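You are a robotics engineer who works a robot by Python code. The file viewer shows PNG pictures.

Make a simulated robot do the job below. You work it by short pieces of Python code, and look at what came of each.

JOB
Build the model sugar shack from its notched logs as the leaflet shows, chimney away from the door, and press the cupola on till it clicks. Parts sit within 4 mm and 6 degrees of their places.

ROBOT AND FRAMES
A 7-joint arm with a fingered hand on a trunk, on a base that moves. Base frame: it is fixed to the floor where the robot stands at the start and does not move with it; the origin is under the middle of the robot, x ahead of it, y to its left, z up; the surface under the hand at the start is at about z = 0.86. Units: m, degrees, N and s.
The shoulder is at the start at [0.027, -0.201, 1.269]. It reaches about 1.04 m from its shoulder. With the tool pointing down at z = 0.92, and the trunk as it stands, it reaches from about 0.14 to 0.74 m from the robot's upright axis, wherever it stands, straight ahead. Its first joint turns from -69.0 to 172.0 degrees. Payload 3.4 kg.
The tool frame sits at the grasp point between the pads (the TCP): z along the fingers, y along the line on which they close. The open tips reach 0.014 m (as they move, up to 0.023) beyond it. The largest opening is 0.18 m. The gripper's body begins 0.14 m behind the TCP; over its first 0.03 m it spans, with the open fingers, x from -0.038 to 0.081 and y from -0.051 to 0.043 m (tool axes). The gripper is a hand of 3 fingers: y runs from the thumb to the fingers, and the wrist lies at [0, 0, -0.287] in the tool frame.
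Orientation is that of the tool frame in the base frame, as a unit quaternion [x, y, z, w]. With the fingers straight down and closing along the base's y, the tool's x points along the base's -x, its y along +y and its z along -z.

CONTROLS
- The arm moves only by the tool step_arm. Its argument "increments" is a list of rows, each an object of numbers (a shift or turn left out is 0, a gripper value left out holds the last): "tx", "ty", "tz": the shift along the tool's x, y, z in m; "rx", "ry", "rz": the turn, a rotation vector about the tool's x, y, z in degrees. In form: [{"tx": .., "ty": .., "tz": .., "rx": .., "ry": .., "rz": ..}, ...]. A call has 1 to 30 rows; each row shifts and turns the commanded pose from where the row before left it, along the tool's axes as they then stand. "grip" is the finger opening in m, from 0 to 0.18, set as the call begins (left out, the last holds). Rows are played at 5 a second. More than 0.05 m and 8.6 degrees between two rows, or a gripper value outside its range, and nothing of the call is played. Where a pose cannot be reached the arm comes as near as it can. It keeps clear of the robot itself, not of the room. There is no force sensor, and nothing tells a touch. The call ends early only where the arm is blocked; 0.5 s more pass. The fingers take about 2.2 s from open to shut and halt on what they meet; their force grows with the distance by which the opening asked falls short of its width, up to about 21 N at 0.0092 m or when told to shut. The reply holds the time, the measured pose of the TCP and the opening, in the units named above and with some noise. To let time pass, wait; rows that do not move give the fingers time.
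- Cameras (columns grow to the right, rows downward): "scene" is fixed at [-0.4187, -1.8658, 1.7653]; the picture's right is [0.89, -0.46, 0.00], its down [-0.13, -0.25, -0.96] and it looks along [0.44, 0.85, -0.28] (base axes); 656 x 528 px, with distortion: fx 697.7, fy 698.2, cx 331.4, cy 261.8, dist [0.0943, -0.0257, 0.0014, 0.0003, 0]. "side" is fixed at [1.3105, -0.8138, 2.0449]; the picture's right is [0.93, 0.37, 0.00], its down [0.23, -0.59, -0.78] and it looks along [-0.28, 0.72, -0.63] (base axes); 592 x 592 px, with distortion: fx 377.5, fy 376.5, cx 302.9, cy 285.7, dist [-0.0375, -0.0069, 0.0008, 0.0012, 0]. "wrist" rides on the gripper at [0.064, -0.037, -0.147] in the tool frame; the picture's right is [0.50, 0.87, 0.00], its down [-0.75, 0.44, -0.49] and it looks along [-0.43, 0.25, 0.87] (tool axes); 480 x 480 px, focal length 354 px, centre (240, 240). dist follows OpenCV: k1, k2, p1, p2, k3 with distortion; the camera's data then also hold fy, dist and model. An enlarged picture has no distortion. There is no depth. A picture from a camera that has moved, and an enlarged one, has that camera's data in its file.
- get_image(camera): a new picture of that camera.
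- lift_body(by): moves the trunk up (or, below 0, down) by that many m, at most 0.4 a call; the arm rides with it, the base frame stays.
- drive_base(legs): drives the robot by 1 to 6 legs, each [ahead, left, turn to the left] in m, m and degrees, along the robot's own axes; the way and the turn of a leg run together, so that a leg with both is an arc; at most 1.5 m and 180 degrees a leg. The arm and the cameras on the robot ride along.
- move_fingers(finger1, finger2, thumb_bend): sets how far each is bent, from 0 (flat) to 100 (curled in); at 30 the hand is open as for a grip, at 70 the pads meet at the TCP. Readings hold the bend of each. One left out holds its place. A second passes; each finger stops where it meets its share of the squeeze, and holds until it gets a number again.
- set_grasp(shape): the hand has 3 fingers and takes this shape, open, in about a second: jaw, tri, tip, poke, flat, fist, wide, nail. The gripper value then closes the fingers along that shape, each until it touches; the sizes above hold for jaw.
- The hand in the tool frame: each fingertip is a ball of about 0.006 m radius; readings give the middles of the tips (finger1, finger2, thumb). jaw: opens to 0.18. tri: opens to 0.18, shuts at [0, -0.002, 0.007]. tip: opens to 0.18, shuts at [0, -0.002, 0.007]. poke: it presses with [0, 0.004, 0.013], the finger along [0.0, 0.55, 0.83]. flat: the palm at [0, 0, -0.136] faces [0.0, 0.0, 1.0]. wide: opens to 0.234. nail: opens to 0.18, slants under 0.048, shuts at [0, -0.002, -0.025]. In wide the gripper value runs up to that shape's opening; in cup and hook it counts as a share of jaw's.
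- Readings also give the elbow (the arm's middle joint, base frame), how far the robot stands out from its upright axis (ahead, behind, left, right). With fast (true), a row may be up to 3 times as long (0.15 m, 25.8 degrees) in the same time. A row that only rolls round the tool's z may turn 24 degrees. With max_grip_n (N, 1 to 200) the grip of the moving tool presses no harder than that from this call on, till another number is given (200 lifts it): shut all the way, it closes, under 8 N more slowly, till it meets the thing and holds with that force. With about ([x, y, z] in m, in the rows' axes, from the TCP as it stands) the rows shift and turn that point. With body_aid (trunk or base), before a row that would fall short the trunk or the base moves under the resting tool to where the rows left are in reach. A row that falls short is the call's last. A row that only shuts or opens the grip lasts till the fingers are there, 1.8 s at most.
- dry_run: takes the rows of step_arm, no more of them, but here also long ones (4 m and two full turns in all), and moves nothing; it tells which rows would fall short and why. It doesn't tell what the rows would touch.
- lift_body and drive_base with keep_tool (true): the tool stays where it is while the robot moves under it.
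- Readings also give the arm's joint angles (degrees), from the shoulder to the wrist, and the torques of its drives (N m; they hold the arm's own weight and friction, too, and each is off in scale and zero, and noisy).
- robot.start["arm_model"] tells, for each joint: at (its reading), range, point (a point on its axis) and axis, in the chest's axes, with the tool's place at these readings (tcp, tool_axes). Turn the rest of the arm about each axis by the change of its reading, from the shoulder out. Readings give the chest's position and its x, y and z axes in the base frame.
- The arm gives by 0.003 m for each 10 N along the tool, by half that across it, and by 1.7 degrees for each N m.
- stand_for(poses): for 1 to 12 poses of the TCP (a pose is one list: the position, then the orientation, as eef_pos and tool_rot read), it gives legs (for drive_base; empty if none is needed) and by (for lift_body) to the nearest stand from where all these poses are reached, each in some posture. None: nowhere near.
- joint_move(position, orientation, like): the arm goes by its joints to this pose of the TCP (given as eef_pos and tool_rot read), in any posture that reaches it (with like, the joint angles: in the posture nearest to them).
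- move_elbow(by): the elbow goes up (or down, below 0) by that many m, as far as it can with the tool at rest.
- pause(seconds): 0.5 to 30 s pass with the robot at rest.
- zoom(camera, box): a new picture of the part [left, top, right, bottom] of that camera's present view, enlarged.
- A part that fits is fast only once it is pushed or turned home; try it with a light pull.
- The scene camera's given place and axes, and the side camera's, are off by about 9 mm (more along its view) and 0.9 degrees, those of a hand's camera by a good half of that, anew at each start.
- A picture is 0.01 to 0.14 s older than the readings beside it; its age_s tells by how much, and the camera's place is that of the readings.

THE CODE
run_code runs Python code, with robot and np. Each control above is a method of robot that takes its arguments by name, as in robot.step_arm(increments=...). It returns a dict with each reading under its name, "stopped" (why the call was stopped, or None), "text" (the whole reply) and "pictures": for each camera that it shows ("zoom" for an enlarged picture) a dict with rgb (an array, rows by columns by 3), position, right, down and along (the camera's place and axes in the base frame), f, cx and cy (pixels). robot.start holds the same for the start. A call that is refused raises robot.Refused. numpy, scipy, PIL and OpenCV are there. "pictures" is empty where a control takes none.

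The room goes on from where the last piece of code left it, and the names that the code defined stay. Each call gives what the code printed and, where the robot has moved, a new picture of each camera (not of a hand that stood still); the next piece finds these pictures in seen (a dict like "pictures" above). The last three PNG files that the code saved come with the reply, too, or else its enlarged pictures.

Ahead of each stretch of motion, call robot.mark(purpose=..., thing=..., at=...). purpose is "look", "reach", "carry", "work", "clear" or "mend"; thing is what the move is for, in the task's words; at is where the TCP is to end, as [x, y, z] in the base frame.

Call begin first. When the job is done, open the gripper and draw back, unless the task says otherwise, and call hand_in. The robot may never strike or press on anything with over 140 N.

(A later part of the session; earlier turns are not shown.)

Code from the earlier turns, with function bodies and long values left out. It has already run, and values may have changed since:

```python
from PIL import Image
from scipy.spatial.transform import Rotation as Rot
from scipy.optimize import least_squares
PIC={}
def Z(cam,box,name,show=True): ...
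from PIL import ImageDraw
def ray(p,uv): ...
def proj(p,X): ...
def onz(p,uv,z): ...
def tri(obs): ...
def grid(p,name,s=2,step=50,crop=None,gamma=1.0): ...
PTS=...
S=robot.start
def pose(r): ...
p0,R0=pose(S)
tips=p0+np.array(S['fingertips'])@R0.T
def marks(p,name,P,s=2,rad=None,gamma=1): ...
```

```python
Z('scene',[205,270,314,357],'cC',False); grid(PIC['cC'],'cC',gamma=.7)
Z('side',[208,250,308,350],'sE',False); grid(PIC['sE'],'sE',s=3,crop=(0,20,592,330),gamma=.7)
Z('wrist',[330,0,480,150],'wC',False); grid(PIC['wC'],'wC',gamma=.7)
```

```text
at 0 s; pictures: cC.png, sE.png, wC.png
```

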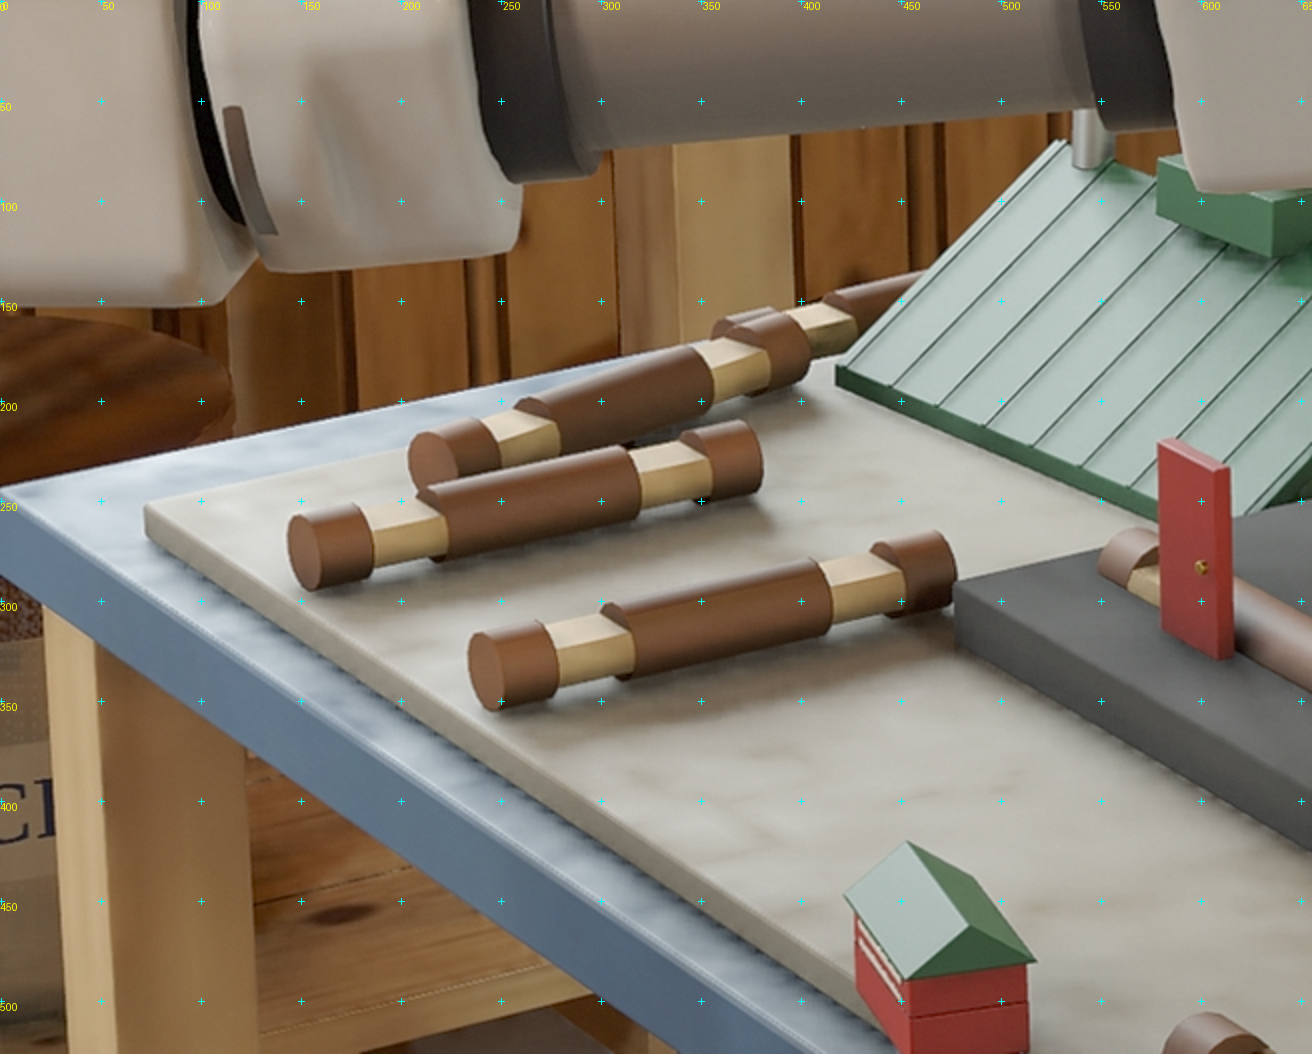

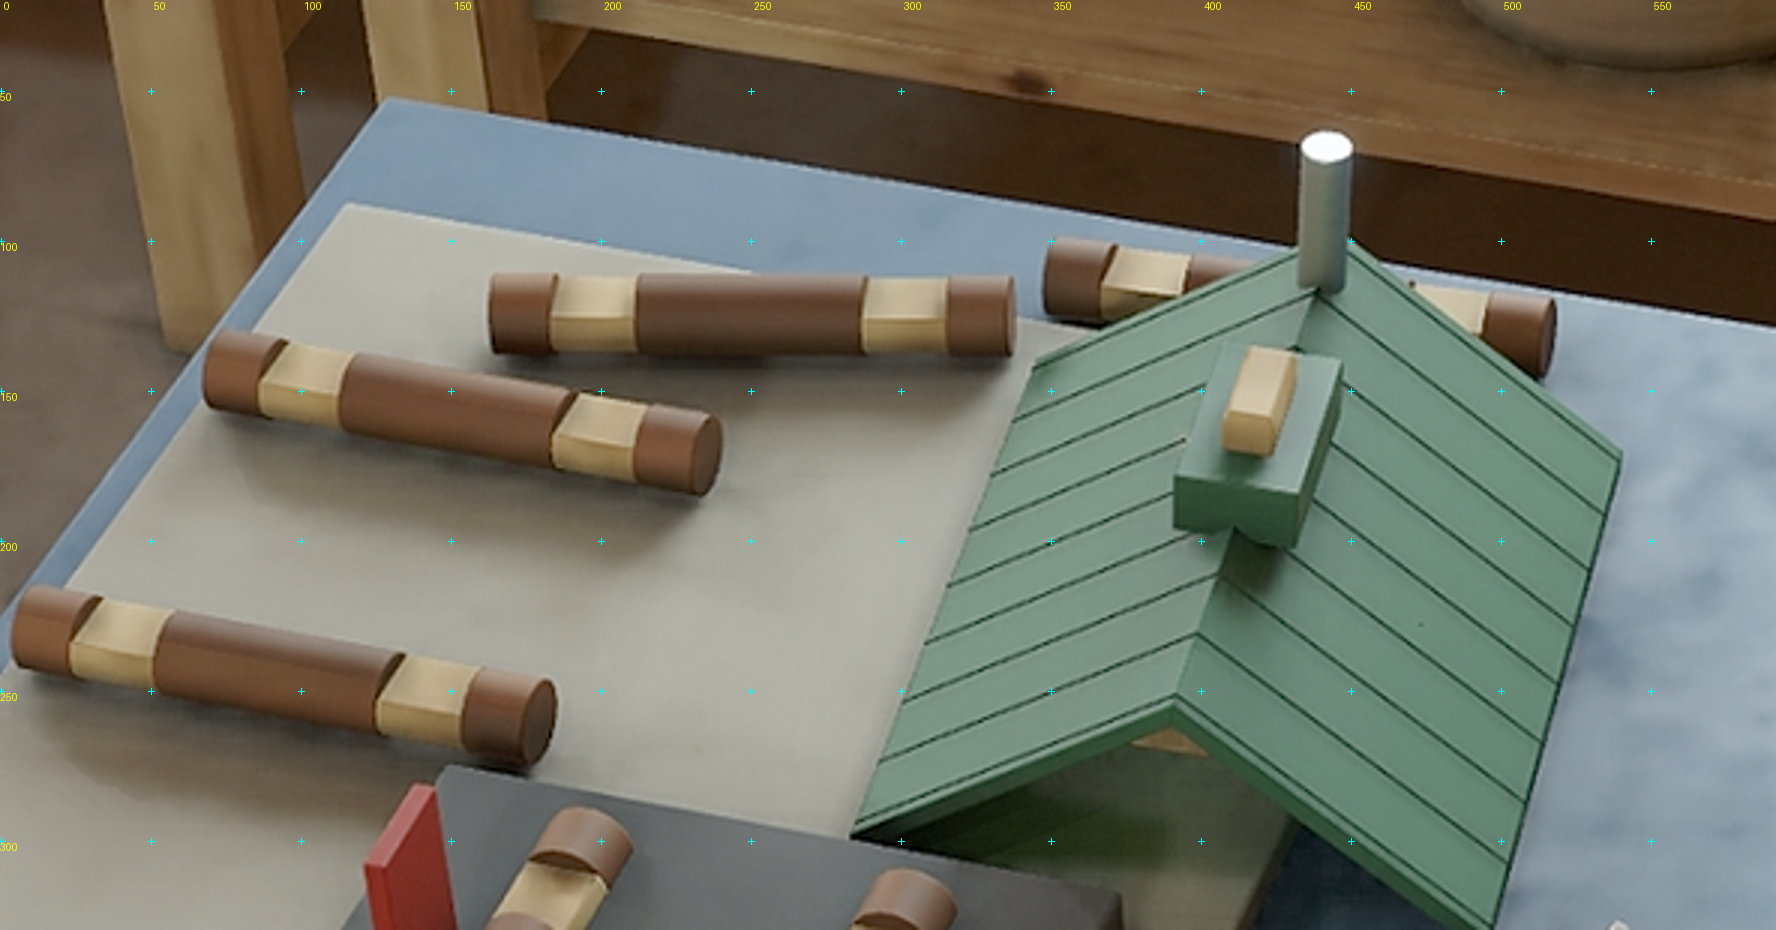

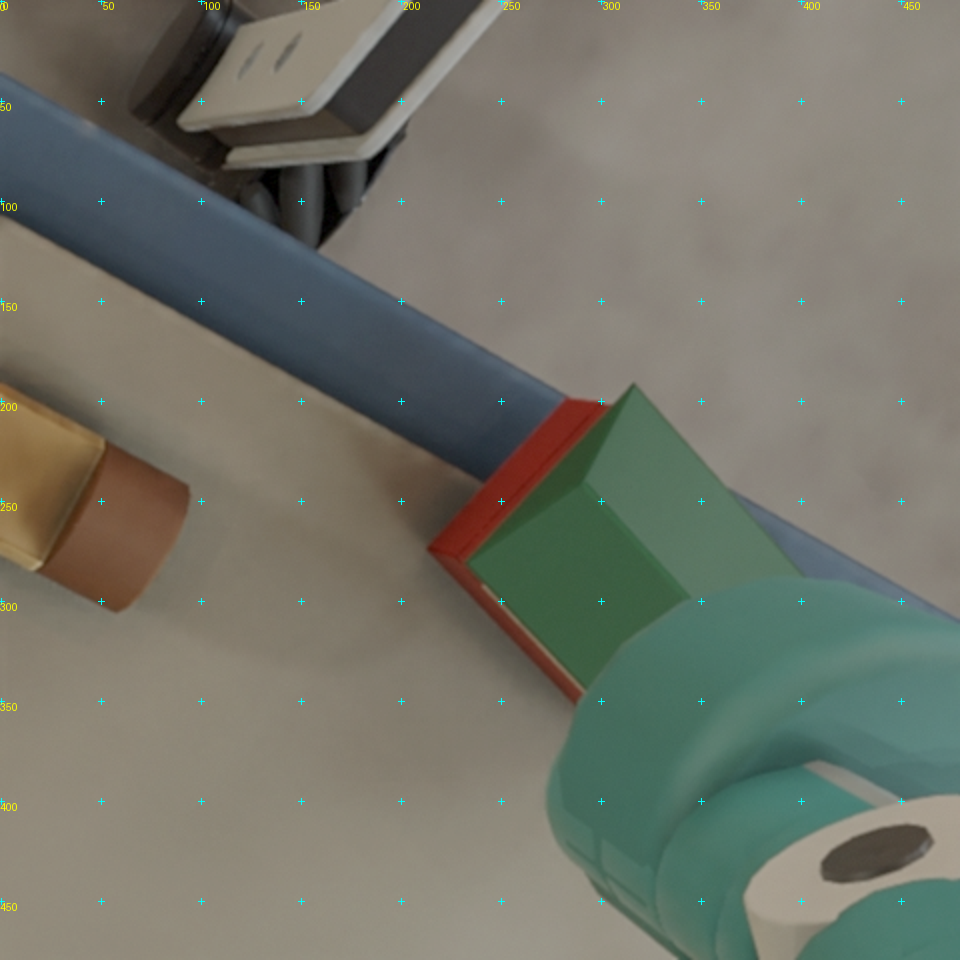

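```python
OBS={k:{n:np.array(uv)/2 for n,uv in o.items()} for k,o in PTS.items()}
def add(k,**o): OBS.setdefault(k,{}).update({n:(np.array(uv)/2 if n!='sE' else np.array(uv)/3+[0,20]) for n,uv in o.items()})
add('gA_ap1',cB=(484,207),sD=(977,275),wB=(639,698)); add('gA_ap2',cB=(520,182),sD=(1048,262),wB=(645,755))
add('gA_s1',cB=(226,354),sD=(987,212),wB=(845,614)); add('gA_s2',sD=(1056,200),wB=(848,666))
add('gA_s3',cB=(744,452),sD=(1012,565),wB=(451,635)); add('gA_s4',cB=(777,424),sD=(1085,552),wB=(462,687))
add('gB_ap1',cB=(817,541),sD=(459,782)); add('gB_ap2',cB=(817,502),sD=(533,744))
add('gB_s1',cB=(499,742),sD=(407,713),wB=(305,108)); add('gB_s2',cB=(502,701),sD=(477,677),wB=(347,178))
add('gB_s3',cB=(1127,760),sD=(596,1080)); add('gB_s4',cB=(1123,720),sD=(671,1040))
add('mat_fn',cB=(1287,651),sD=(972,1043),wB=(39,591))
add('mat_nf',cC=(146,505),sE=(347,204))
add('cu_e1',cC=(905,979),wC=(634,383),sC=(756,816)); add('cu_e2',cC=(1037,961),wC=(467,563),sC=(838,850))
add('cu_a1',cC=(970,926),wC=(584,482),sC=(797,810)); add('cu_a2',cC=(908,841),sC=(917,694))
add('cu_b2',cA=(223,989),wC=(428,549),sC=(850,900)); add('cu_b1',cA=(105,1005),wC=(568,399),sC=(783,870))
add('rf_e',cC=(836,366),sE=(1036,358)); add('ped',cC=(1271,198),sE=(1175,477))
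CAL={'scene':np.zeros(6),'side':np.zeros(6),'wrist':np.zeros(6)}
def corr(p,cal=None,extra=None):
    c=(cal or CAL)[p['cam']]
    M=np.stack([p['right'],p['down'],p['along']],1)
    U,_,Vt=np.linalg.svd(M);M=U@Vt
    pos=p['position']+M@c[:3]; M2=M@Rot.from_rotvec(c[3:]).as_matrix()
    if extra is None: extra=p.get('extra')
    if extra is not None:
        pos=pos+extra[:3]; M2=Rot.from_rotvec(extra[3:]).as_matrix()@M2
    q=dict(p); q.update(position=pos,right=M2[:,0],down=M2[:,1],along=M2[:,2]); return q
keys=list(OBS)
X0=np.array([tri([(PIC[n],uv) for n,uv in OBS[k].items()])[0] for k in keys])
top=['nn','fn','ff','nf','l1a','l1b','l2a','l2b']; mat=['nnb','fnb','mat_fn','mat_nf','cu_b1','cu_b2']
def res(x):
    cal={'scene':x[:6],'side':x[6:12],'wrist':x[12:18]}; X=x[20:].reshape(-1,3); r=[]
    C={n:corr(p,cal) for n,p in PIC.items()}
    for k,P in zip(keys,X):
        for n,uv in OBS[k].items(): r+=list((proj(C[n],P)-uv)/0.8)
        if k in top: r.append((P[2]-x[18])/.0003)
        if k in mat: r.append((P[2]-x[19])/.0005)
    for c,s in(('scene',1),('side',1),('wrist',.55)):
        r+=list(cal[c][:3]/(np.array([.005,.005,.008])*s))+list(cal[c][3:]/(np.radians(.55)*s))
    return np.array(r)
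sol=least_squares(res,np.r_[np.zeros(18),.88,.86,X0.ravel()],loss='soft_l1',x_scale=.001)
x=sol.x; CAL={'scene':x[:6].copy(),'side':x[6:12].copy(),'wrist':x[12:18].copy()}
for c in CAL: print(c,CAL[c][:3]*1000,np.degrees(CAL[c][3:]))
print(x[18:20],np.sqrt(np.mean(sol.fun**2)))
W=dict(zip(keys,x[20:].reshape(-1,3)))
for k in keys: print(k,W[k],[round(float(np.linalg.norm(proj(corr(PIC[n]),W[k])-uv)),1) for n,uv in OBS[k].items()])
cov=np.linalg.inv(sol.jac.T@sol.jac); print(np.sqrt(np.diag(cov))[:26])
```

```text
scene [-5.0689  7.2811 10.5753] [ 0.2939 -0.1646  0.3416]
side [ 3.0093  1.1915 -9.7783] [-0.1574  0.0311 -0.0905]
wrist [-0.2175  0.2557 -4.7024] [ 0.5629  0.5627 -0.4058]
[0.8802 0.86  ] 0.7708605858494786
nn [0.5397 0.0737 0.8802] [0.7, 0.2, 0.7]
fn [0.7295 0.0942 0.8799] [0.8, 0.7, 0.9]
ff [0.7034 0.3325 0.8801] [0.3, 0.9, 0.6]
nf [0.5139 0.3126 0.8801] [0.7, 0.3]
nnb [0.5398 0.0743 0.8603] [0.5, 0.5, 0.9]
fnb [0.7294 0.0939 0.8611] [0.6, 0.1, 0.7]
l1a [0.5757 0.0982 0.8804] [0.6, 0.4, 1.2]
l1b [0.5987 0.0998 0.8802] [0.8, 0.6, 0.7]
l2a [0.6662 0.1075 0.8804] [0.8, 0.3, 1.7]
l2b [0.6898 0.1096 0.8803] [0.5, 1.1, 1.5]
door [0.5543 0.215  0.9396] [0.1, 0.2]
ridge [0.7083 0.3623 0.9255] [0.3, 0.4]
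eave [0.789  0.3763 0.8501] [0.2, 0.2]
gA_ap1 [ 0.6823 -0.0683  0.9279] [0.4, 0.6, 0.2]
gA_ap2 [ 0.7014 -0.0552  0.9274] [0.5, 0.4, 0.6]
gA_s1 [ 0.6396 -0.0055  0.8718] [0.4, 0.3, 1.1]
gA_s2 [0.659  0.0081 0.8718] [0.1, 0.1]
gA_s3 [ 0.7246 -0.1312  0.8727] [0.4, 0.3, 0.7]
gA_s4 [ 0.7438 -0.1178  0.872 ] [0.2, 0.1, 0.4]
gB_ap1 [ 0.6408 -0.29    0.9268] [0.5, 0.7]
gB_ap2 [ 0.6533 -0.2711  0.9271] [0.3, 0.4]
gB_s1 [ 0.5768 -0.2489  0.8711] [0.7, 0.5, 0.5]
gB_s2 [ 0.5895 -0.2297  0.8714] [0.7, 0.5, 0.6]
gB_s3 [ 0.7048 -0.3314  0.8717] [0.5, 0.7]
gB_s4 [ 0.7175 -0.3122  0.8715] [0.7, 1.3]
mat_fn [ 0.7946 -0.2756  0.8592] [1.0, 1.2, 0.5]
mat_nf [0.3418 0.5482 0.8596] [0.6, 0.3]
cu_e1 [0.3759 0.0306 0.8864] [0.5, 0.3, 0.6]
cu_e2 [0.4115 0.0261 0.8862] [0.1, 0.6, 2.1]
cu_a1 [0.3938 0.029  0.8982] [0.5, 0.5, 4.1]
cu_a2 [0.4022 0.0887 0.8994] [0.1, 0.2]
cu_b2 [0.4098 0.0289 0.8601] [0.3, 0.5, 1.7]
cu_b1 [0.3782 0.0335 0.86  ] [0.6, 0.1, 1.7]
rf_e [0.5748 0.5463 0.8676] [0.4, 0.6]
ped [0.677  0.4304 0.9411] [0.7, 1.6]
[0.0066 0.0058 0.0132 0.002  0.0035 0.0022 0.005  0.0041 0.0089 0.0021 0.0034 0.0031 0.0026 0.0026 0.0053 0.0039 0.004  0.0033 0.0058 0.0059 0.0042 0.0039
 0.0058 0.0046 0.0041 0.0058]
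at 0 s; pictures: none, as the robot has not moved
```

```python
lib=r'''
import numpy as np, cv2
from scipy.spatial.transform import Rotation as Rot
from scipy.spatial import ConvexHull
from scipy.optimize import least_squares
from scipy.ndimage import map_coordinates, gaussian_filter
from PIL import Image, ImageDraw
def Rz(deg): return Rot.from_euler('z',deg,degrees=True).as_matrix()
def seg(a,b,n):
    a=np.array(a,float);b=np.array(b,float);t=((np.arange(n)+.5)/n*.9+.05)[:,None]
    return a+(b-a)*t,np.tile((b-a)/np.linalg.norm(b-a),(n,1))
def cat(L): return np.concatenate([l[0] for l in L]),np.concatenate([l[1] for l in L])
def prism(poly,ax,a,b):
    V=[]
    for s in(a,b):
        for u,v in poly: V.append([s,u,v] if ax==0 else [u,s,v] if ax==1 else [u,v,s])
    return np.array(V,float)
def pedges(V,n=None,skip=()):
    m=len(V)//2;L=[]
    E=[(i,(i+1)%m) for i in range(m)]+[(m+i,m+(i+1)%m) for i in range(m)]+[(i,m+i) for i in range(m)]
    for k,(i,j) in enumerate(E):
        if k in skip: continue
        L.append(seg(V[i],V[j],n[k] if hasattr(n,'__len__') else n))
    return L
def box(x0,x1,y0,y1,z0,z1): return prism([(x0,y0),(x1,y0),(x1,y1),(x0,y1)],2,z0,z1)
def log_curves(L,s,w,r,h,c,half=False):
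    out=[];st=[-L/2,-s/2-w/2,-s/2+w/2,s/2-w/2,s/2+w/2,L/2]
    d=np.hypot(c[1],c[2]);a0=np.arctan2(c[2],c[1]);da=np.arccos(min(r/d,1))
    for a in(a0+da,a0-da):
        y,z=r*np.cos(a),r*np.sin(a)
        if half and z<0: y,z=np.sign(y)*r,0
        for x0,x1,n in((st[0],st[1],3),(st[2],st[3],14),(st[4],st[5],3)): out.append(seg([x0,y,z],[x1,y,z],n))
    A=(np.arange(14)+.5)/14*np.pi if half else (np.arange(28)+.5)/28*2*np.pi
    for x in st: out.append((np.c_[np.full(len(A),x),r*np.cos(A),r*np.sin(A)],np.c_[0*A,-np.sin(A),np.cos(A)]))
    b=np.sqrt(r*r-h*h)
    for z in([h] if half else [h,-h]):
        for x in st[1:5]: out.append(seg([x,-b*.9,z],[x,b*.9,z],4))
    return cat(out)
def log_pieces(L,s,w,r,h,half=False):
    A=np.arange(32)/32*2*np.pi;st=[-L/2,-s/2-w/2,-s/2+w/2,s/2-w/2,s/2+w/2,L/2]
    full=np.c_[r*np.cos(A),np.clip(r*np.sin(A),0 if half else -r,r)]
    sl=np.c_[r*np.cos(A),np.clip(r*np.sin(A),0 if half else -h,h)]
    return [prism(full if i%2==0 else sl,0,st[i],st[i+1]) for i in range(5)]
def shape(kind,D,c=None):
    # returns curves if c is given, else convex pieces (local frame)
    if kind in('long','short','half'):
        L,s=(D['Ls'],D['sx']) if kind=='short' else (D['Ll'],D['sy'])
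        a=(L,s,D['w'],D['r'],D['h'])
        return log_pieces(*a,half=kind=='half') if c is None else log_curves(*a,c,half=kind=='half')
    if kind=='plate':   # origin: top centre; x across the sills, y along them
        B=box(-D['px']/2,D['px']/2,-D['py']/2,D['py']/2,-D['pz'],0)
        Dr=box(D['dx0'],D['dx1'],D['dy0'],D['dy1'],0,D['dz'])
        Q=Rz(90)
        if c is None: return [B,Dr]+[p@Q.T+[sx*D['sx']/2,0,0] for sx in(-1,1) for p in shape('half',D)]
        out=pedges(B,[14]*8+[3]*4)+pedges(Dr,[2,4,2,4]*2+[6]*4)
        for sx in(-1,1):
            o=np.array([sx*D['sx']/2,0,0]);P,T=shape('half',D,Q.T@(c-o));out.append((P@Q.T+o,T@Q.T))
        return cat(out)
    if kind=='gable':   # origin: bottom centre; x along
        l,t=D['gl']/2,D['gt']/2
        V=prism([(-l,D['gn']),(l,D['gn']),(l,D['gs']),(0,D['gh']),(-l,D['gs'])],1,-t,t)
        a,b=D['sx']/2-D['gw']/2,D['sx']/2+D['gw']/2
        F=[box(x0,x1,-D['gf'],D['gf'],0,D['gn']) for x0,x1 in((-l,-b),(-a,a),(b,l))]
        if c is None: return [V]+F
        out=pedges(V,[14,2,12,12,2]*2+[4]*5)
        for f in F: out+=pedges(f,[3]*8+[1]*4,skip=(4,5,6,7))
        return cat(out)
    if kind=='cupola':  # origin: bottom centre; x along the ridge
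        B=box(-D['cl']/2,D['cl']/2,-D['cw']/2,D['cw']/2,0,D['ch'])
        V=prism([(-D['crw']/2,D['ch']),(D['crw']/2,D['ch']),(0,D['ca'])],0,-D['crl']/2,D['crl']/2)
        if c is None: return [B,V]
        return cat(pedges(B,[8,5,8,5]*2+[5]*4,skip=(4,5,6,7))+pedges(V,[5,4,4]*2+[8]*3))
    if kind=='roof':    # origin: top of the ridge, middle; x along the ridge, chimney at +x
        l,w,d,t=D['rl']/2,D['rw']/2,D['rd'],D['rt']
        S=[prism([(0,0),(s*w,-d),(s*w,-d-t),(0,-t)],0,-l,l) for s in(-1,1)]
        B=box(-D['bl']/2,D['bl']/2,-D['bw']/2,D['bw']/2,-D['bw']/2*d/w,D['bh'])
        G=box(-D['kl']/2,D['kl']/2,-D['kw']/2,D['kw']/2,D['bh'],D['bh']+D['kh'])
        A=np.arange(16)/16*2*np.pi;C=prism(np.c_[D['mx']+D['mr']*np.cos(A),D['mr']*np.sin(A)],2,-.005,D['mh'])
        if c is None: return S+[B,G,C]
        out=[]
        for V in S: out+=pedges(V,[12,1,12,1]*2+[14]*4,skip=(3,7))
        out+=pedges(B,[8,5,8,5]*2+[4]*4,skip=(1,3))+pedges(G,[5,3,5,3]*2+[2]*4)
        out.append((C[16:],np.c_[-np.sin(A),np.cos(A),0*A]))
        a0=np.arctan2(c[1],c[0]-D['mx'])
        for a in(a0+np.pi/2,a0-np.pi/2):
            x,y=D['mx']+D['mr']*np.cos(a),D['mr']*np.sin(a);out.append(seg([x,y,0],[x,y,D['mh']],6))
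        return cat(out)
def hulls(parts,D):
    H=[]
    for k,(kind,R,t) in parts.items():
        for V in shape(kind,D): H.append(np.unique(np.round(ConvexHull(V@R.T+t).equations,6),axis=0))
    return H
def visible(P,c,H,eps=.0004):
    ok=np.ones(len(P),bool);d=c-P
    for E in H:
        a=P@E[:,:3].T+E[:,3]+eps;b=d@E[:,:3].T
        with np.errstate(divide='ignore',invalid='ignore'): t=-a/b
        lo=np.where(b<0,t,-np.inf).max(1);hi=np.where(b>0,t,np.inf).min(1)
        par=((b==0)&(a>0)).any(1)
        ok&=~((np.maximum(lo,0)<np.minimum(hi,1))&~par)
    return ok
def proj(p,X):
    X=np.asarray(X,float)-p['position'];z=X@p['along']
    return np.stack([p['cx']+p['f']*(X@p['right'])/z,p['cy']+p['f']*(X@p['down'])/z],-1)
def wcurves(part,D,c):
    kind,R,t=part;P,T=shape(kind,D,R.T@(c-t));return P@R.T+t,T@R.T
def prep(p):
    if 'g' not in p:
        a=(p['rgb']/255.)**.7;p['g']=np.stack([gaussian_filter(a[...,i],.8) for i in range(3)])
        hsv=cv2.cvtColor(cv2.GaussianBlur(p['rgb'],(5,5),0),cv2.COLOR_RGB2HSV)
        m=((hsv[...,0]>80)&(hsv[...,0]<96)&(hsv[...,1]>95)&(hsv[...,2]>25)).astype(np.uint8)
        m=cv2.morphologyEx(m,cv2.MORPH_OPEN,np.ones((5,5),np.uint8))
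        p['teal']=cv2.dilate(m,np.ones((7,7),np.uint8))>0
    return p
def match(q,part,D,H,rng,thr=.012):
    P,T=wcurves(part,D,q['position']);u=proj(q,P);t=proj(q,P+T*1e-4)-u
    tl=np.linalg.norm(t,axis=1);t/=tl[:,None]+1e-12;n=np.c_[-t[:,1],t[:,0]]
    dep=(P-q['position'])@q['along'];h,w=q['rgb'].shape[:2]
    ok=visible(P,q['position'],H)&(u[:,0]>4)&(u[:,0]<w-4)&(u[:,1]>4)&(u[:,1]<h-4)&(dep>.02)&(tl>.15*1e-4*q['f']/dep)
    idx=np.where(ok)[0]
    if len(idx): idx=idx[~q['teal'][u[idx,1].astype(int),u[idx,0].astype(int)]]
    if not len(idx): return idx,np.zeros((0,2)),np.zeros((0,2))
    k=max(2.5,rng*q['f']/np.median(dep[idx]));s=np.arange(-k-1,k+1.01,.25)
    G=0
    for o in(-1.5,0,1.5):
        xy=u[idx,None]+n[idx,None]*s[None,:,None]+t[idx,None]*o-.5
        G=G+np.stack([map_coordinates(g,[xy[...,1],xy[...,0]],order=1,mode='nearest') for g in q['g']])/3
    g=np.linalg.norm(G[:,:,4:]-G[:,:,:-4],axis=0);s=s[2:-2]
    pk=np.zeros_like(g,bool);pk[:,1:-1]=(g[:,1:-1]>=g[:,2:])&(g[:,1:-1]>g[:,:-2])
    sc=np.where(pk&(g>thr),np.sqrt(g)*np.exp(-.5*(s/(k*.6))**2),0);j=sc.argmax(1);good=sc.max(1)>0
    j=np.clip(j,1,len(s)-2);i=np.arange(len(idx));a,b,c=g[i,j-1],g[i,j],g[i,j+1]
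    off=s[j]+.25*np.clip(.5*(a-c)/(a-2*b+c-1e-12),-.5,.5)
    return idx[good],(u[idx]+n[idx]*off[:,None])[good],n[idx][good]
def fit(build,x0,use,rngs=(.004,.002,.001,.001),prior=None,xs=1e-3,verbose=True):
    # build(x)->(parts,D,cams); use: list of (picture name, part name)
    x=np.array(x0,float)
    for rng in rngs:
        parts,D,cams=build(x);H=hulls(parts,D)
        M=[(n,k)+match(cams[n],parts[k],D,H,rng) for n,k in use];M=[m for m in M if len(m[2])>3]
        def res(x):
            parts,D,cams=build(x);r=[]
            for n,k,idx,tg,nn in M:
                q=cams[n];P,_=wcurves(parts[k],D,q['position']);r.append(((proj(q,P[idx])-tg)*nn).sum(1)/q.get('sig',1.))
            r=np.concatenate(r);r=np.sign(r)*np.sqrt(np.log1p(r*r))
            return np.r_[r,prior(x)] if prior else r
        s=least_squares(res,x,x_scale=xs,max_nfev=12);x=s.x
    n=sum(len(m[2]) for m in M)
    if verbose: print('fit n',n,'median px',round(float(np.median(np.abs(s.fun[:n]))),2),{(m[0],m[1]):len(m[2]) for m in M} if len(M)<9 else '')
    return x,s
def overlay(q,parts,D,name,s=2,crop=None,gamma=.7,only=None):
    a=(255*(q['rgb']/255.)**gamma).astype(np.uint8);x0,y0,x1,y1=crop if crop else (0,0,a.shape[1],a.shape[0])
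    im=Image.fromarray(a[y0:y1,x0:x1]).resize((int((x1-x0)*s),int((y1-y0)*s)),Image.BICUBIC);d=ImageDraw.Draw(im);H=hulls(parts,D)
    for k,part in parts.items():
        if only and k not in only: continue
        P,T=wcurves(part,D,q['position']);ok=visible(P,q['position'],H)&((P-q['position'])@q['along']>.02)
        for u in(proj(q,P[ok])-[x0,y0])*s: d.rectangle([u[0]-1,u[1]-1,u[0],u[1]],fill=(255,0,255))
    if name: im.save(name+'.png')
    return im
'''
open('lib.py','w').write(lib); exec(lib)
D=dict(Ll=.2,Ls=.152,sx=.091,sy=.139,w=.026,r=.012,h=.006,px=.191,py=.24,pz=.02,dx0=-.0655,dx1=-.0595,dy0=.02,dy1=.052,dz=.059,
 gl=.152,gt=.023,gn=.006,gs=.012,gh=.067,gw=.026,gf=.0105,cl=.056,cw=.032,ch=.026,ca=.039,crw=.036,crl=.06,
 rl=.18,rw=.166,rd=.065,rt=.006,bl=.056,bw=.032,bh=.012,kl=.034,kw=.014,kh=.014,mx=.074,mr=.007,mh=.048)
for p in PIC.values(): prep(p)
C={n:corr(p) for n,p in PIC.items()}
zm=.860
def logfrom(n,a,b,s=2,off=(0,0),z=zm+.012):
    A=onz(C[n],np.array(a)/s+off,z);B=onz(C[n],np.array(b)/s+off,z);d=B-A
    print(n,A,B,np.linalg.norm(d),np.degrees(np.arctan2(d[1],d[0])))
    return Rz(np.degrees(np.arctan2(d[1],d[0]))),(A+B)/2
PARTS={}
ctr=(W['nn']+W['fn']+W['ff']+W['nf'])/4; d=W['fn']-W['nn']+W['ff']-W['nf']; yaw=np.degrees(np.arctan2(d[1],d[0])); print(ctr,yaw)
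PARTS['plate']=('plate',Rz(yaw),ctr)
print('door',Rz(yaw).T@(W['door']-ctr), [Rz(yaw).T@(W[k]-ctr) for k in('l1a','l1b','l2a','l2b')])
for k,a,b in(('L1',(159,526),(477,81)),('L2',(153,742),(492,259)),('L3',(464,600),(758,144)),('L4',(620,640),(902,175))):
    PARTS[k]=('long',)+logfrom('sD',a,b)
for k,a,b in(('S1',(27,625),(540,722)),('S2',(218,370),(708,454)),('S3',(494,313),(1012,317)),('S4',(1054,277),(1546,338))):
    PARTS[k]=('short',)+logfrom('sE',a,b,3,(0,20),zm+.012-(.01 if k=='S4' else 0))
for g in 'AB':
    c=(W[f'g{g}_ap1']+W[f'g{g}_ap2'])/2; d=W[f'g{g}_s1']+W[f'g{g}_s2']-W[f'g{g}_s3']-W[f'g{g}_s4']
    PARTS['G'+g]=('gable',Rz(np.degrees(np.arctan2(d[1],d[0]))),np.r_[c[:2],zm])
d=W['cu_a2']-W['cu_a1'];c=(W['cu_a2']+W['cu_a1'])/2
PARTS['cup']=('cupola',Rz(np.degrees(np.arctan2(d[1],d[0]))),np.r_[c[:2],zm])
for nm,o in {'ridgefar':{'cC':(1061,140),'sA':(922,138)},'eaveFR':{'sA':(1117,281),'sE':(1623,452)},'eaveNL':{'sA':(605,530),'wA':(835,668)},'ridgeN':{'cA':(651,231),'sA':(820,447)},'eaveNR':{'cA':(858,388),'sA':(1031,599)}}.items():
    if nm!='eaveFR': print(nm,tri([(C[n],np.array(uv)/2) for n,uv in o.items()]))
```

```text
[0.6217 0.2032 0.8801] 6.08155552290873
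door [-0.0658  0.0188  0.0595] [array([-0.0568, -0.0996,  0.0003]), array([-0.0338, -0.1004,  0.0001]), array([ 0.0342, -0.0999,  0.0003]), array([ 0.0578, -0.1003,  0.0002])]
sD [ 0.4582 -0.2201  0.872 ] [ 0.4367 -0.0203  0.872 ] 0.20096250101503185 96.13730805655703
sD [ 0.5101 -0.287   0.872 ] [ 0.4915 -0.087   0.872 ] 0.20084803516544497 95.32710769413477
sD [ 0.5681 -0.2074  0.872 ] [ 0.5475 -0.0084  0.872 ] 0.20000857525433036 95.88391984216027
sD [ 0.6234 -0.2017  0.872 ] [ 0.6028 -0.002   0.872 ] 0.2007995974330144 95.89442330629008
sE [0.3711 0.3293 0.872 ] [0.5231 0.3454 0.872 ] 0.15288819053971223 6.028780304769699
sE [0.3593 0.4491 0.872 ] [0.5099 0.4667 0.872 ] 0.15162725961422327 6.651432561924566
sE [0.42   0.5028 0.872 ] [0.562  0.5572 0.872 ] 0.15201514862774199 20.96008696425651
sE [0.5585 0.5913 0.862 ] [0.7061 0.6177 0.862 ] 0.1499825427767189 10.157320273724466
ridgefar (array([0.6635, 0.5616, 0.9265]), [0.00011280589436290439, 0.00011280589436283924])
eaveNL (array([0.6178, 0.3449, 0.8648]), [0.0013024419813374045, 0.0013024419813374144])
ridgeN (array([0.7083, 0.3622, 0.9255]), [0.0002508755319678465, 0.00025087553196761103])
eaveNR (array([0.7897, 0.3794, 0.8558]), [0.0014065343934171193, 0.0014065343934172691])
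at 0 s; pictures: none, as the robot has not moved
```

```python
D.update(rl=.204,rw=.176,rd=.065,mx=.085,Ll=.2,sy=.138)
PARTS['roof']=('roof',Rz(102.7)@Rot.from_euler('x',3.3,degrees=True).as_matrix(),np.array([.6859,.4619,.926]))
def mk(parts,D0,free,dims,camfree=(),pics=None,extra=()):
    # free: {part: dof indices (0-2 world shift, 3-5 local turn)}
    ix=[(k,i) for k,v in free.items() for i in v]; n1=len(ix); n2=n1+len(dims); n3=n2+6*len(camfree)
    x0=np.r_[np.zeros(n1),[D0[d] for d in dims],np.concatenate([CAL[c] for c in camfree]) if camfree else [],np.concatenate([PIC[n].get('extra',np.zeros(6)) for n in extra]) if extra else []]
    def build(x):
        P=dict(parts);v={k:np.zeros(6) for k in free}
        for (k,i),a in zip(ix,x): v[k][i]=a
        for k in free:
            kind,R,t=parts[k];P[k]=(kind,R@Rot.from_rotvec(v[k][3:]).as_matrix(),t+v[k][:3])
        Dn=dict(D0);Dn.update(zip(dims,x[n1:n2]));cal=dict(CAL)
        for j,c in enumerate(camfree): cal[c]=x[n2+6*j:n2+6*j+6]
        ex={n:x[n3+6*j:n3+6*j+6] for j,n in enumerate(extra)}
        build.cal=cal;build.ex=ex
        return P,Dn,{n:corr(PIC[n],cal,ex.get(n)) for n in (pics or PIC)}
    def prior(x):
        r=[x[:n1]/np.array([.01 if i<3 else .1 for k,i in ix]),(x[n1:n2]-x0[n1:n2])/.005]
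        for j,c in enumerate(camfree):
            s=.55 if c=='wrist' else 1
            r.append(x[n2+6*j:n2+6*j+6]/(np.r_[.005,.005,.008,[np.radians(.55)]*3]*s))
        for j,n in enumerate(extra): r.append(x[n3+6*j:n3+6*j+6]/np.r_[[.0004]*3,[np.radians(.1)]*3])
        return np.concatenate(r)
    return build,x0,prior
def show(parts):
    for k,(kind,R,t) in parts.items(): print(k,t,Rot.from_matrix(R).as_euler('ZYX',degrees=True).round(2))
for n in('wA','wB','wC'): PIC[n]['sig']=1.3
import time;t0=time.time()
def usefor(parts,pics):
    U=[]
    for n in pics:
        q=corr(PIC[n])
        for k in parts:
            u=proj(q,PARTS[k][2]);h,w=q['rgb'].shape[:2]
            if -100<u[0]<w+100 and -100<u[1]<h+100: U.append((n,k))
    return U
pics=['cA','cB','cC','sA','sD','sC','wA','wB','wC']
for grp,dims in((['L1','L2','L3','L4'],['Ll','sy','w','r','h']),(['S1','S2','S3','S4'],['Ls','sx']),(['plate'],['px','py','pz','dx0','dx1','dy0','dy1','dz']),(['GA','GB'],['gl','gt','gn','gs','gh','gw','gf']),(['cup'],['cl','cw','ch','ca','crw','crl']),(['roof'],['rl','rw','rd','rt','bl','bw','bh','kl','kw','kh','mx','mr','mh'])):
    b,x0,pr=mk(PARTS,D,{k:range(6) for k in grp},dims,pics=pics)
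    x,s=fit(b,x0,usefor(grp,pics),prior=pr,rngs=(.005,.003,.0015,.001))
    PARTS,D,_=b(x); show({k:PARTS[k] for k in grp}); print({d:round(D[d],4) for d in dims},time.time()-t0)
overlay(corr(PIC['sA']),PARTS,D,'o1'); overlay(corr(PIC['cA']),PARTS,D,'o2'); overlay(corr(PIC['cB']),PARTS,D,'o3')
```

```text
fit n 1734 median px 0.25 
L1 [ 0.4474 -0.1197  0.8715] [96.1  -0.04 -0.42]
L2 [ 0.5014 -0.1872  0.8714] [95.4  -0.11  0.  ]
L3 [ 0.5581 -0.1081  0.8718] [96.15 -0.1   0.11]
L4 [ 0.6135 -0.1024  0.8719] [96.1  -0.07  0.02]
{'Ll': np.float64(0.2016), 'sy': np.float64(0.1414), 'w': np.float64(0.0251), 'r': np.float64(0.012), 'h': np.float64(0.006)} 25.837982892990112
fit n 1179 median px 0.28 
S1 [0.4476 0.3374 0.8719] [ 5.94 -0.17  4.02]
S2 [0.4348 0.4581 0.872 ] [ 5.95 -0.23  1.52]
S3 [0.4912 0.53   0.8721] [21.1  -0.25 -0.56]
S4 [0.6313 0.6079 0.8604] [11.06 -0.38 -0.18]
{'Ls': np.float64(0.1513), 'sx': np.float64(0.091)} 45.790359020233154
fit n 1247 median px 0.24 {('cA', 'plate'): 333, ('cB', 'plate'): 78, ('cC', 'plate'): 103, ('sA', 'plate'): 381, ('wA', 'plate'): 352}
plate [0.6216 0.2034 0.8804] [ 6.1  -0.04  0.05]
{'px': np.float64(0.1912), 'py': np.float64(0.24), 'pz': np.float64(0.02), 'dx0': np.float64(-0.0659), 'dx1': np.float64(-0.0604), 'dy0': np.float64(0.0187), 'dy1': np.float64(0.0502), 'dz': np.float64(0.0584)} 55.35861778259277
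fit n 636 median px 0.3 {('cA', 'GA'): 46, ('cB', 'GA'): 106, ('cB', 'GB'): 114, ('sA', 'GA'): 16, ('sD', 'GA'): 105, ('sD', 'GB'): 104, ('wB', 'GA'): 99, ('wB', 'GB'): 46}
GA [ 0.6917 -0.0617  0.8607] [124.03   0.07  -0.04]
GB [ 0.6469 -0.2808  0.8601] [147.     0.13   0.15]
{'gl': np.float64(0.1518), 'gt': np.float64(0.0237), 'gn': np.float64(0.0056), 'gs': np.float64(0.0114), 'gh': np.float64(0.0669), 'gw': np.float64(0.0248), 'gf': np.float64(0.0117)} 67.0161144733429
fit n 262 median px 0.22 {('cA', 'cup'): 73, ('cC', 'cup'): 65, ('sC', 'cup'): 73, ('wC', 'cup'): 51}
cup [0.398  0.0588 0.8595] [81.92 -0.05 -0.4 ]
{'cl': np.float64(0.0558), 'cw': np.float64(0.0323), 'ch': np.float64(0.0262), 'ca': np.float64(0.0395), 'crw': np.float64(0.0367), 'crl': np.float64(0.0613)} 69.23160338401794
fit n 495 median px 0.37 {('cA', 'roof'): 147, ('cC', 'roof'): 89, ('sA', 'roof'): 233, ('wA', 'roof'): 26}
roof [0.6863 0.463  0.9258] [102.36   0.21   3.85]
{'rl': np.float64(0.2029), 'rw': np.float64(0.1749), 'rd': np.float64(0.0638), 'rt': np.float64(0.0068), 'bl': np.float64(0.06), 'bw': np.float64(0.0331), 'bh': np.float64(0.0131), 'kl': np.float64(0.03), 'kw': np.float64(0.0129), 'kh': np.float64(0.0125), 'mx': np.float64(0.085), 'mr': np.float64(0.007), 'mh': np.float64(0.0436)} 78.70169496536255
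at 0 s; pictures: o1.png, o2.png, o3.png
```

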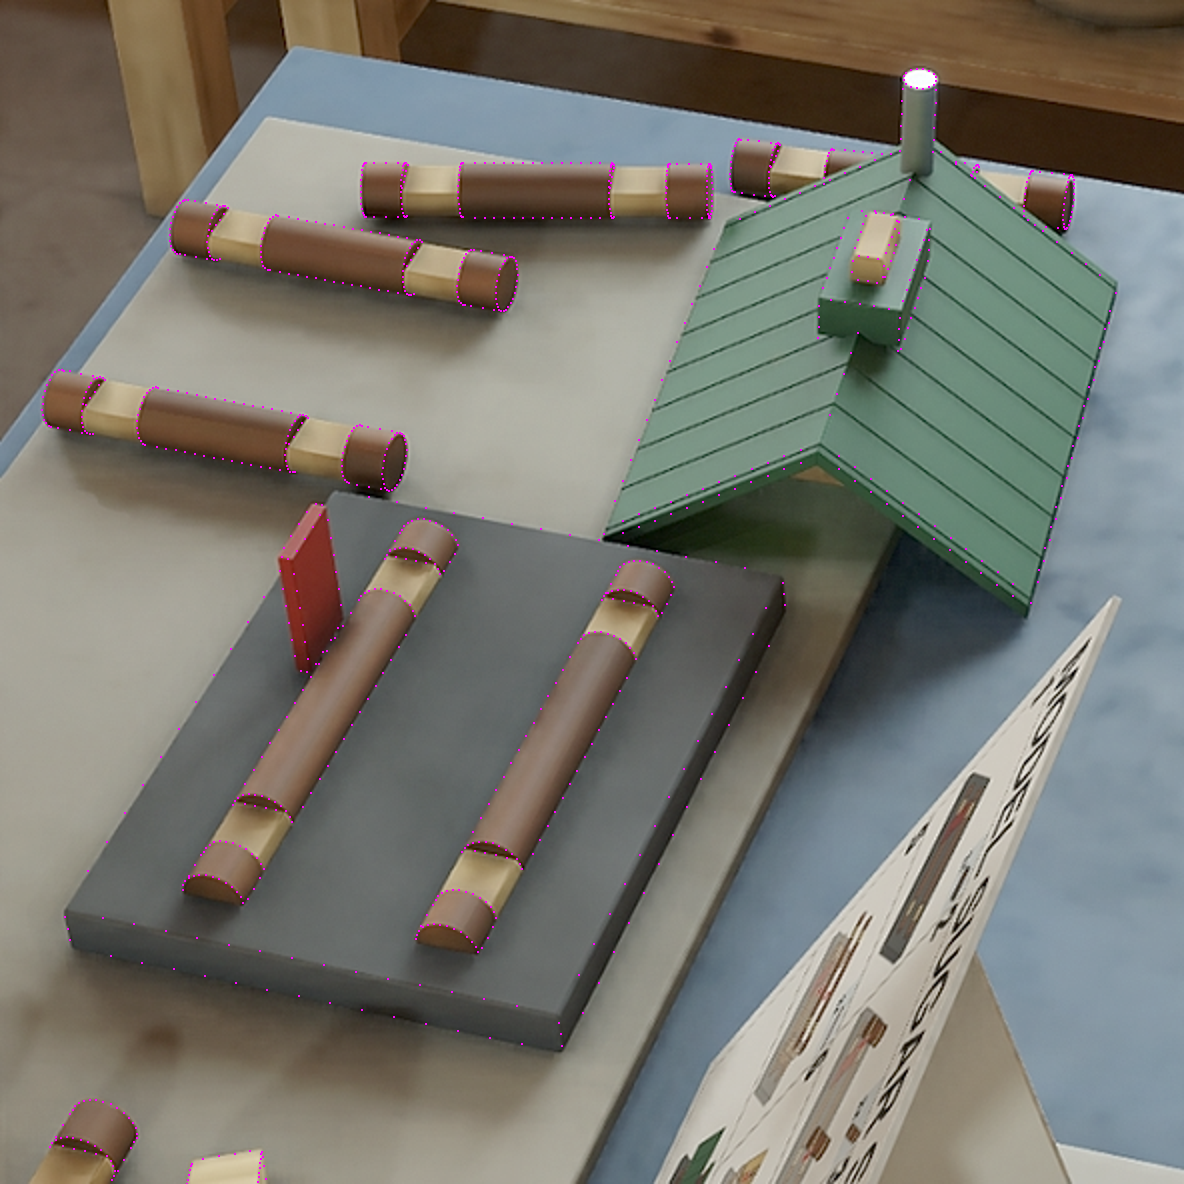

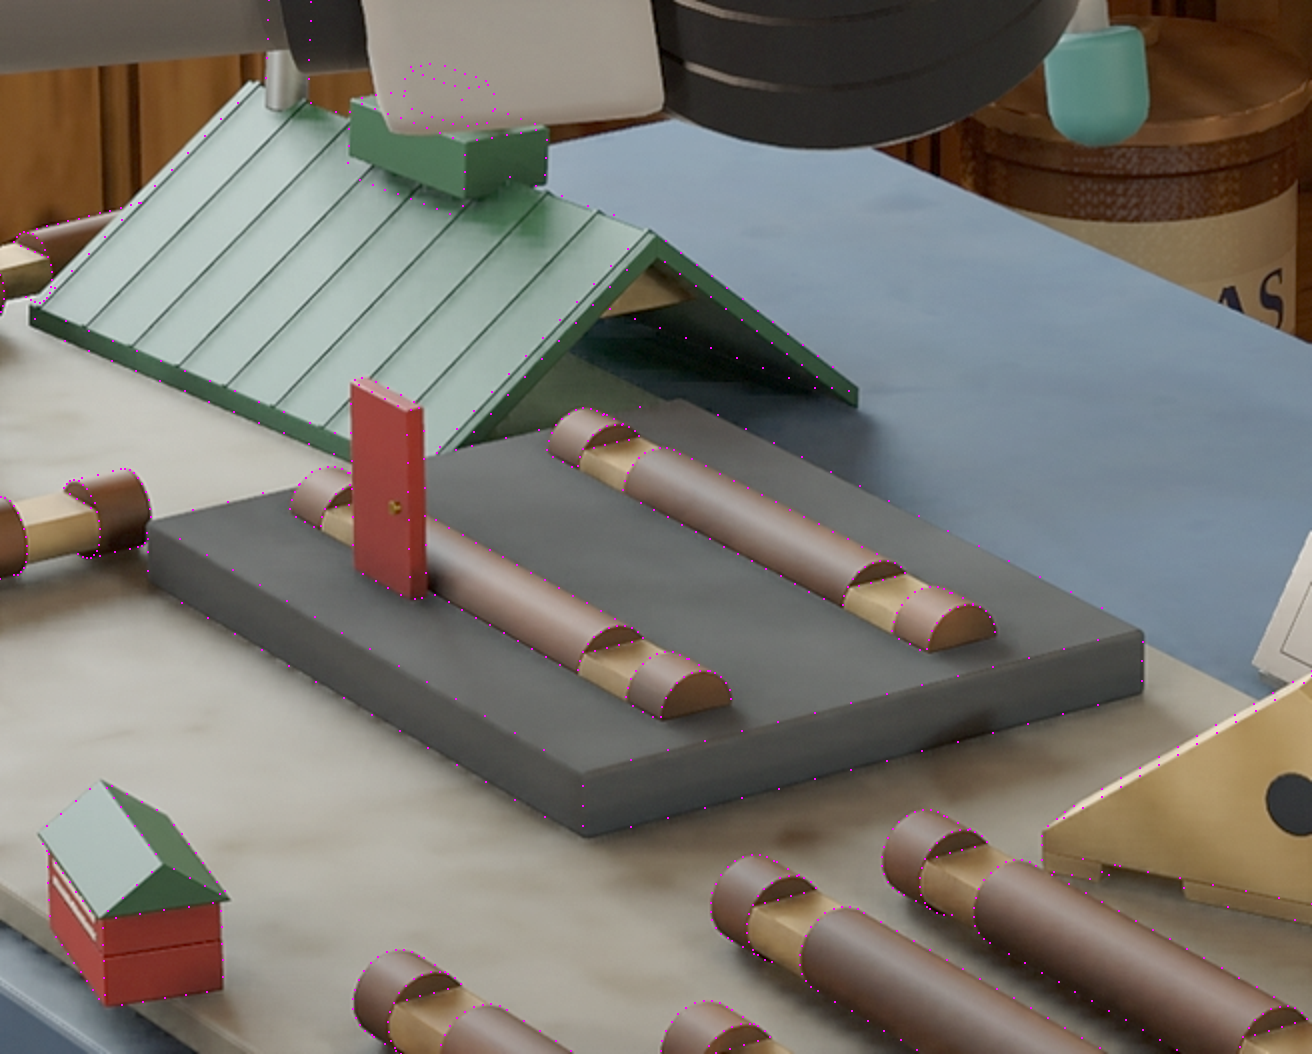

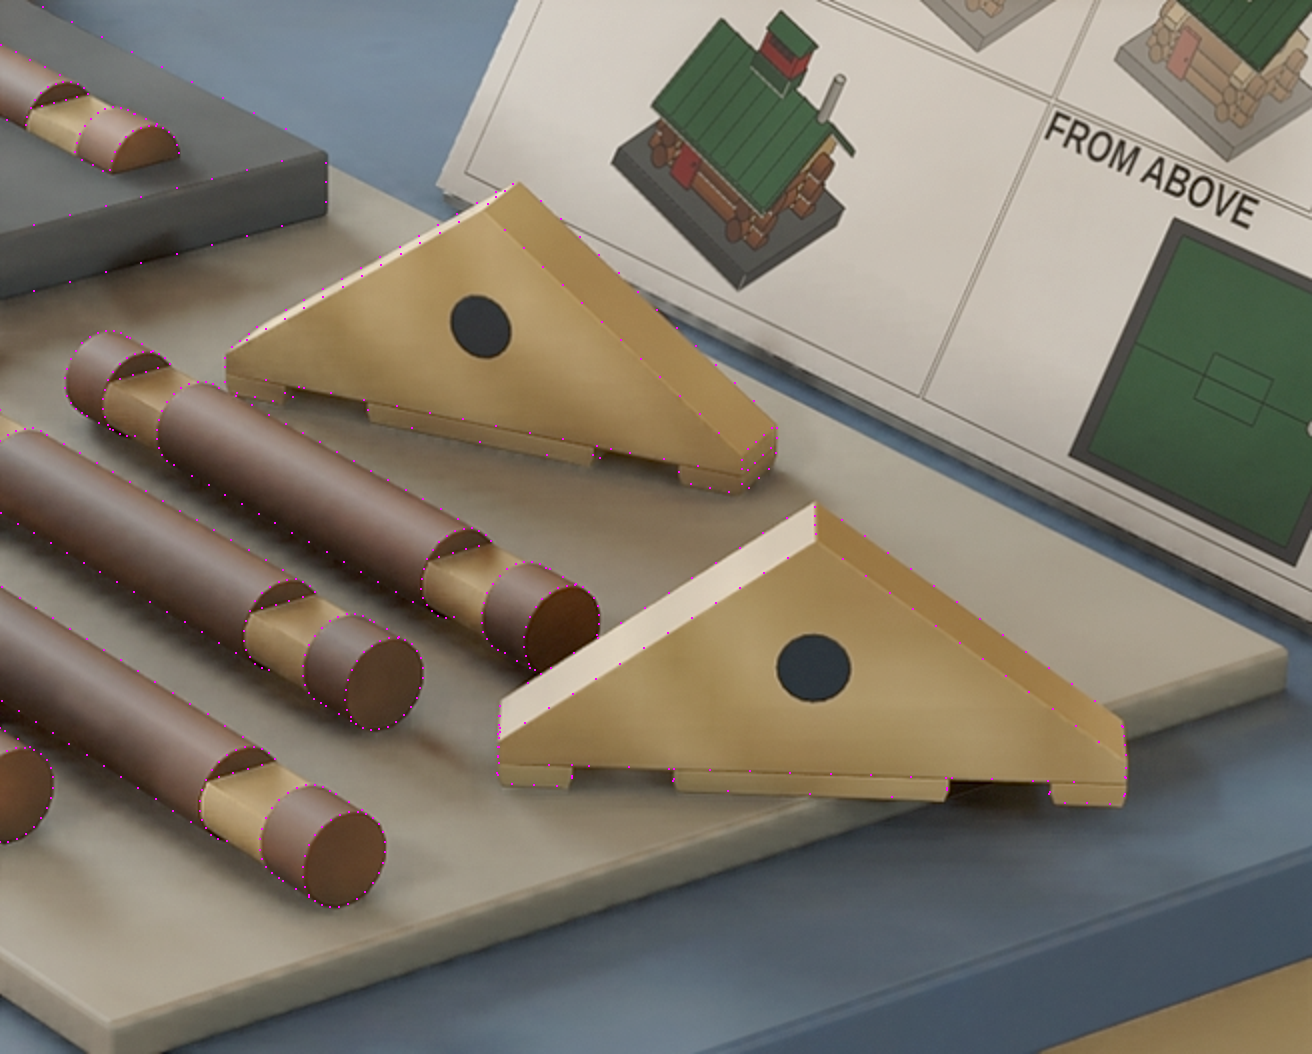

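```python
def tipview(n,name,tips,s=2):
    q=corr(PIC[n]); marks(q,name,tips,rad=.006,s=s,gamma=.7)
Z('side',[135,275,205,345],'sF',False); tipview('sF','m1',tips)
Z('scene',[330,235,400,300],'cF',False); tipview('cF','m2',tips)
Z('wrist',[190,320,300,430],'wF',False); tipview('wF','m3',tips)
def Rdown(yaw):  # tool z down; yaw = heading of the tool's x axis in the base frame
    c,s=np.cos(np.radians(yaw)),np.sin(np.radians(yaw))
    return np.array([[c,s,0],[s,-c,0],[0,0,-1.]])
def P7(p,R): return [float(a) for a in p]+[float(a) for a in Rot.from_matrix(R).as_quat()]
print(Rdown(180))
for nm,ps in {'all':[P7(PARTS[k][2]+[0,0,.005],Rdown(186)) for k in('S1','S2','S3','S4')]+[P7(PARTS[k][2]+[0,0,.005],Rdown(276)) for k in('L1','L2','L4')]+[P7(PARTS['GB'][2]+[0,0,.04],Rdown(327)),P7([.62,.27,1.08],Rdown(186))],
 'short':[P7(PARTS[k][2]+[0,0,.005],Rdown(186)) for k in('S1','S2','S3','S4')]+[P7([.62,.27,1.0],Rdown(186))]}.items():
    r=robot.stand_for(poses=ps); print(nm,r['text'])
```

```text
[[-1.  0.  0.]
 [ 0.  1.  0.]
 [ 0.  0. -1.]]
all legs: [[0.075, 0.225, 0.0], [0.0, 0.0, 15.0]]
by: -0.3
short legs: [[0.075, 0.45, 0.0]]
by: -0.2
at 0 s; pictures: scene, wrist, side, m1.png, m2.png, m3.png
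```

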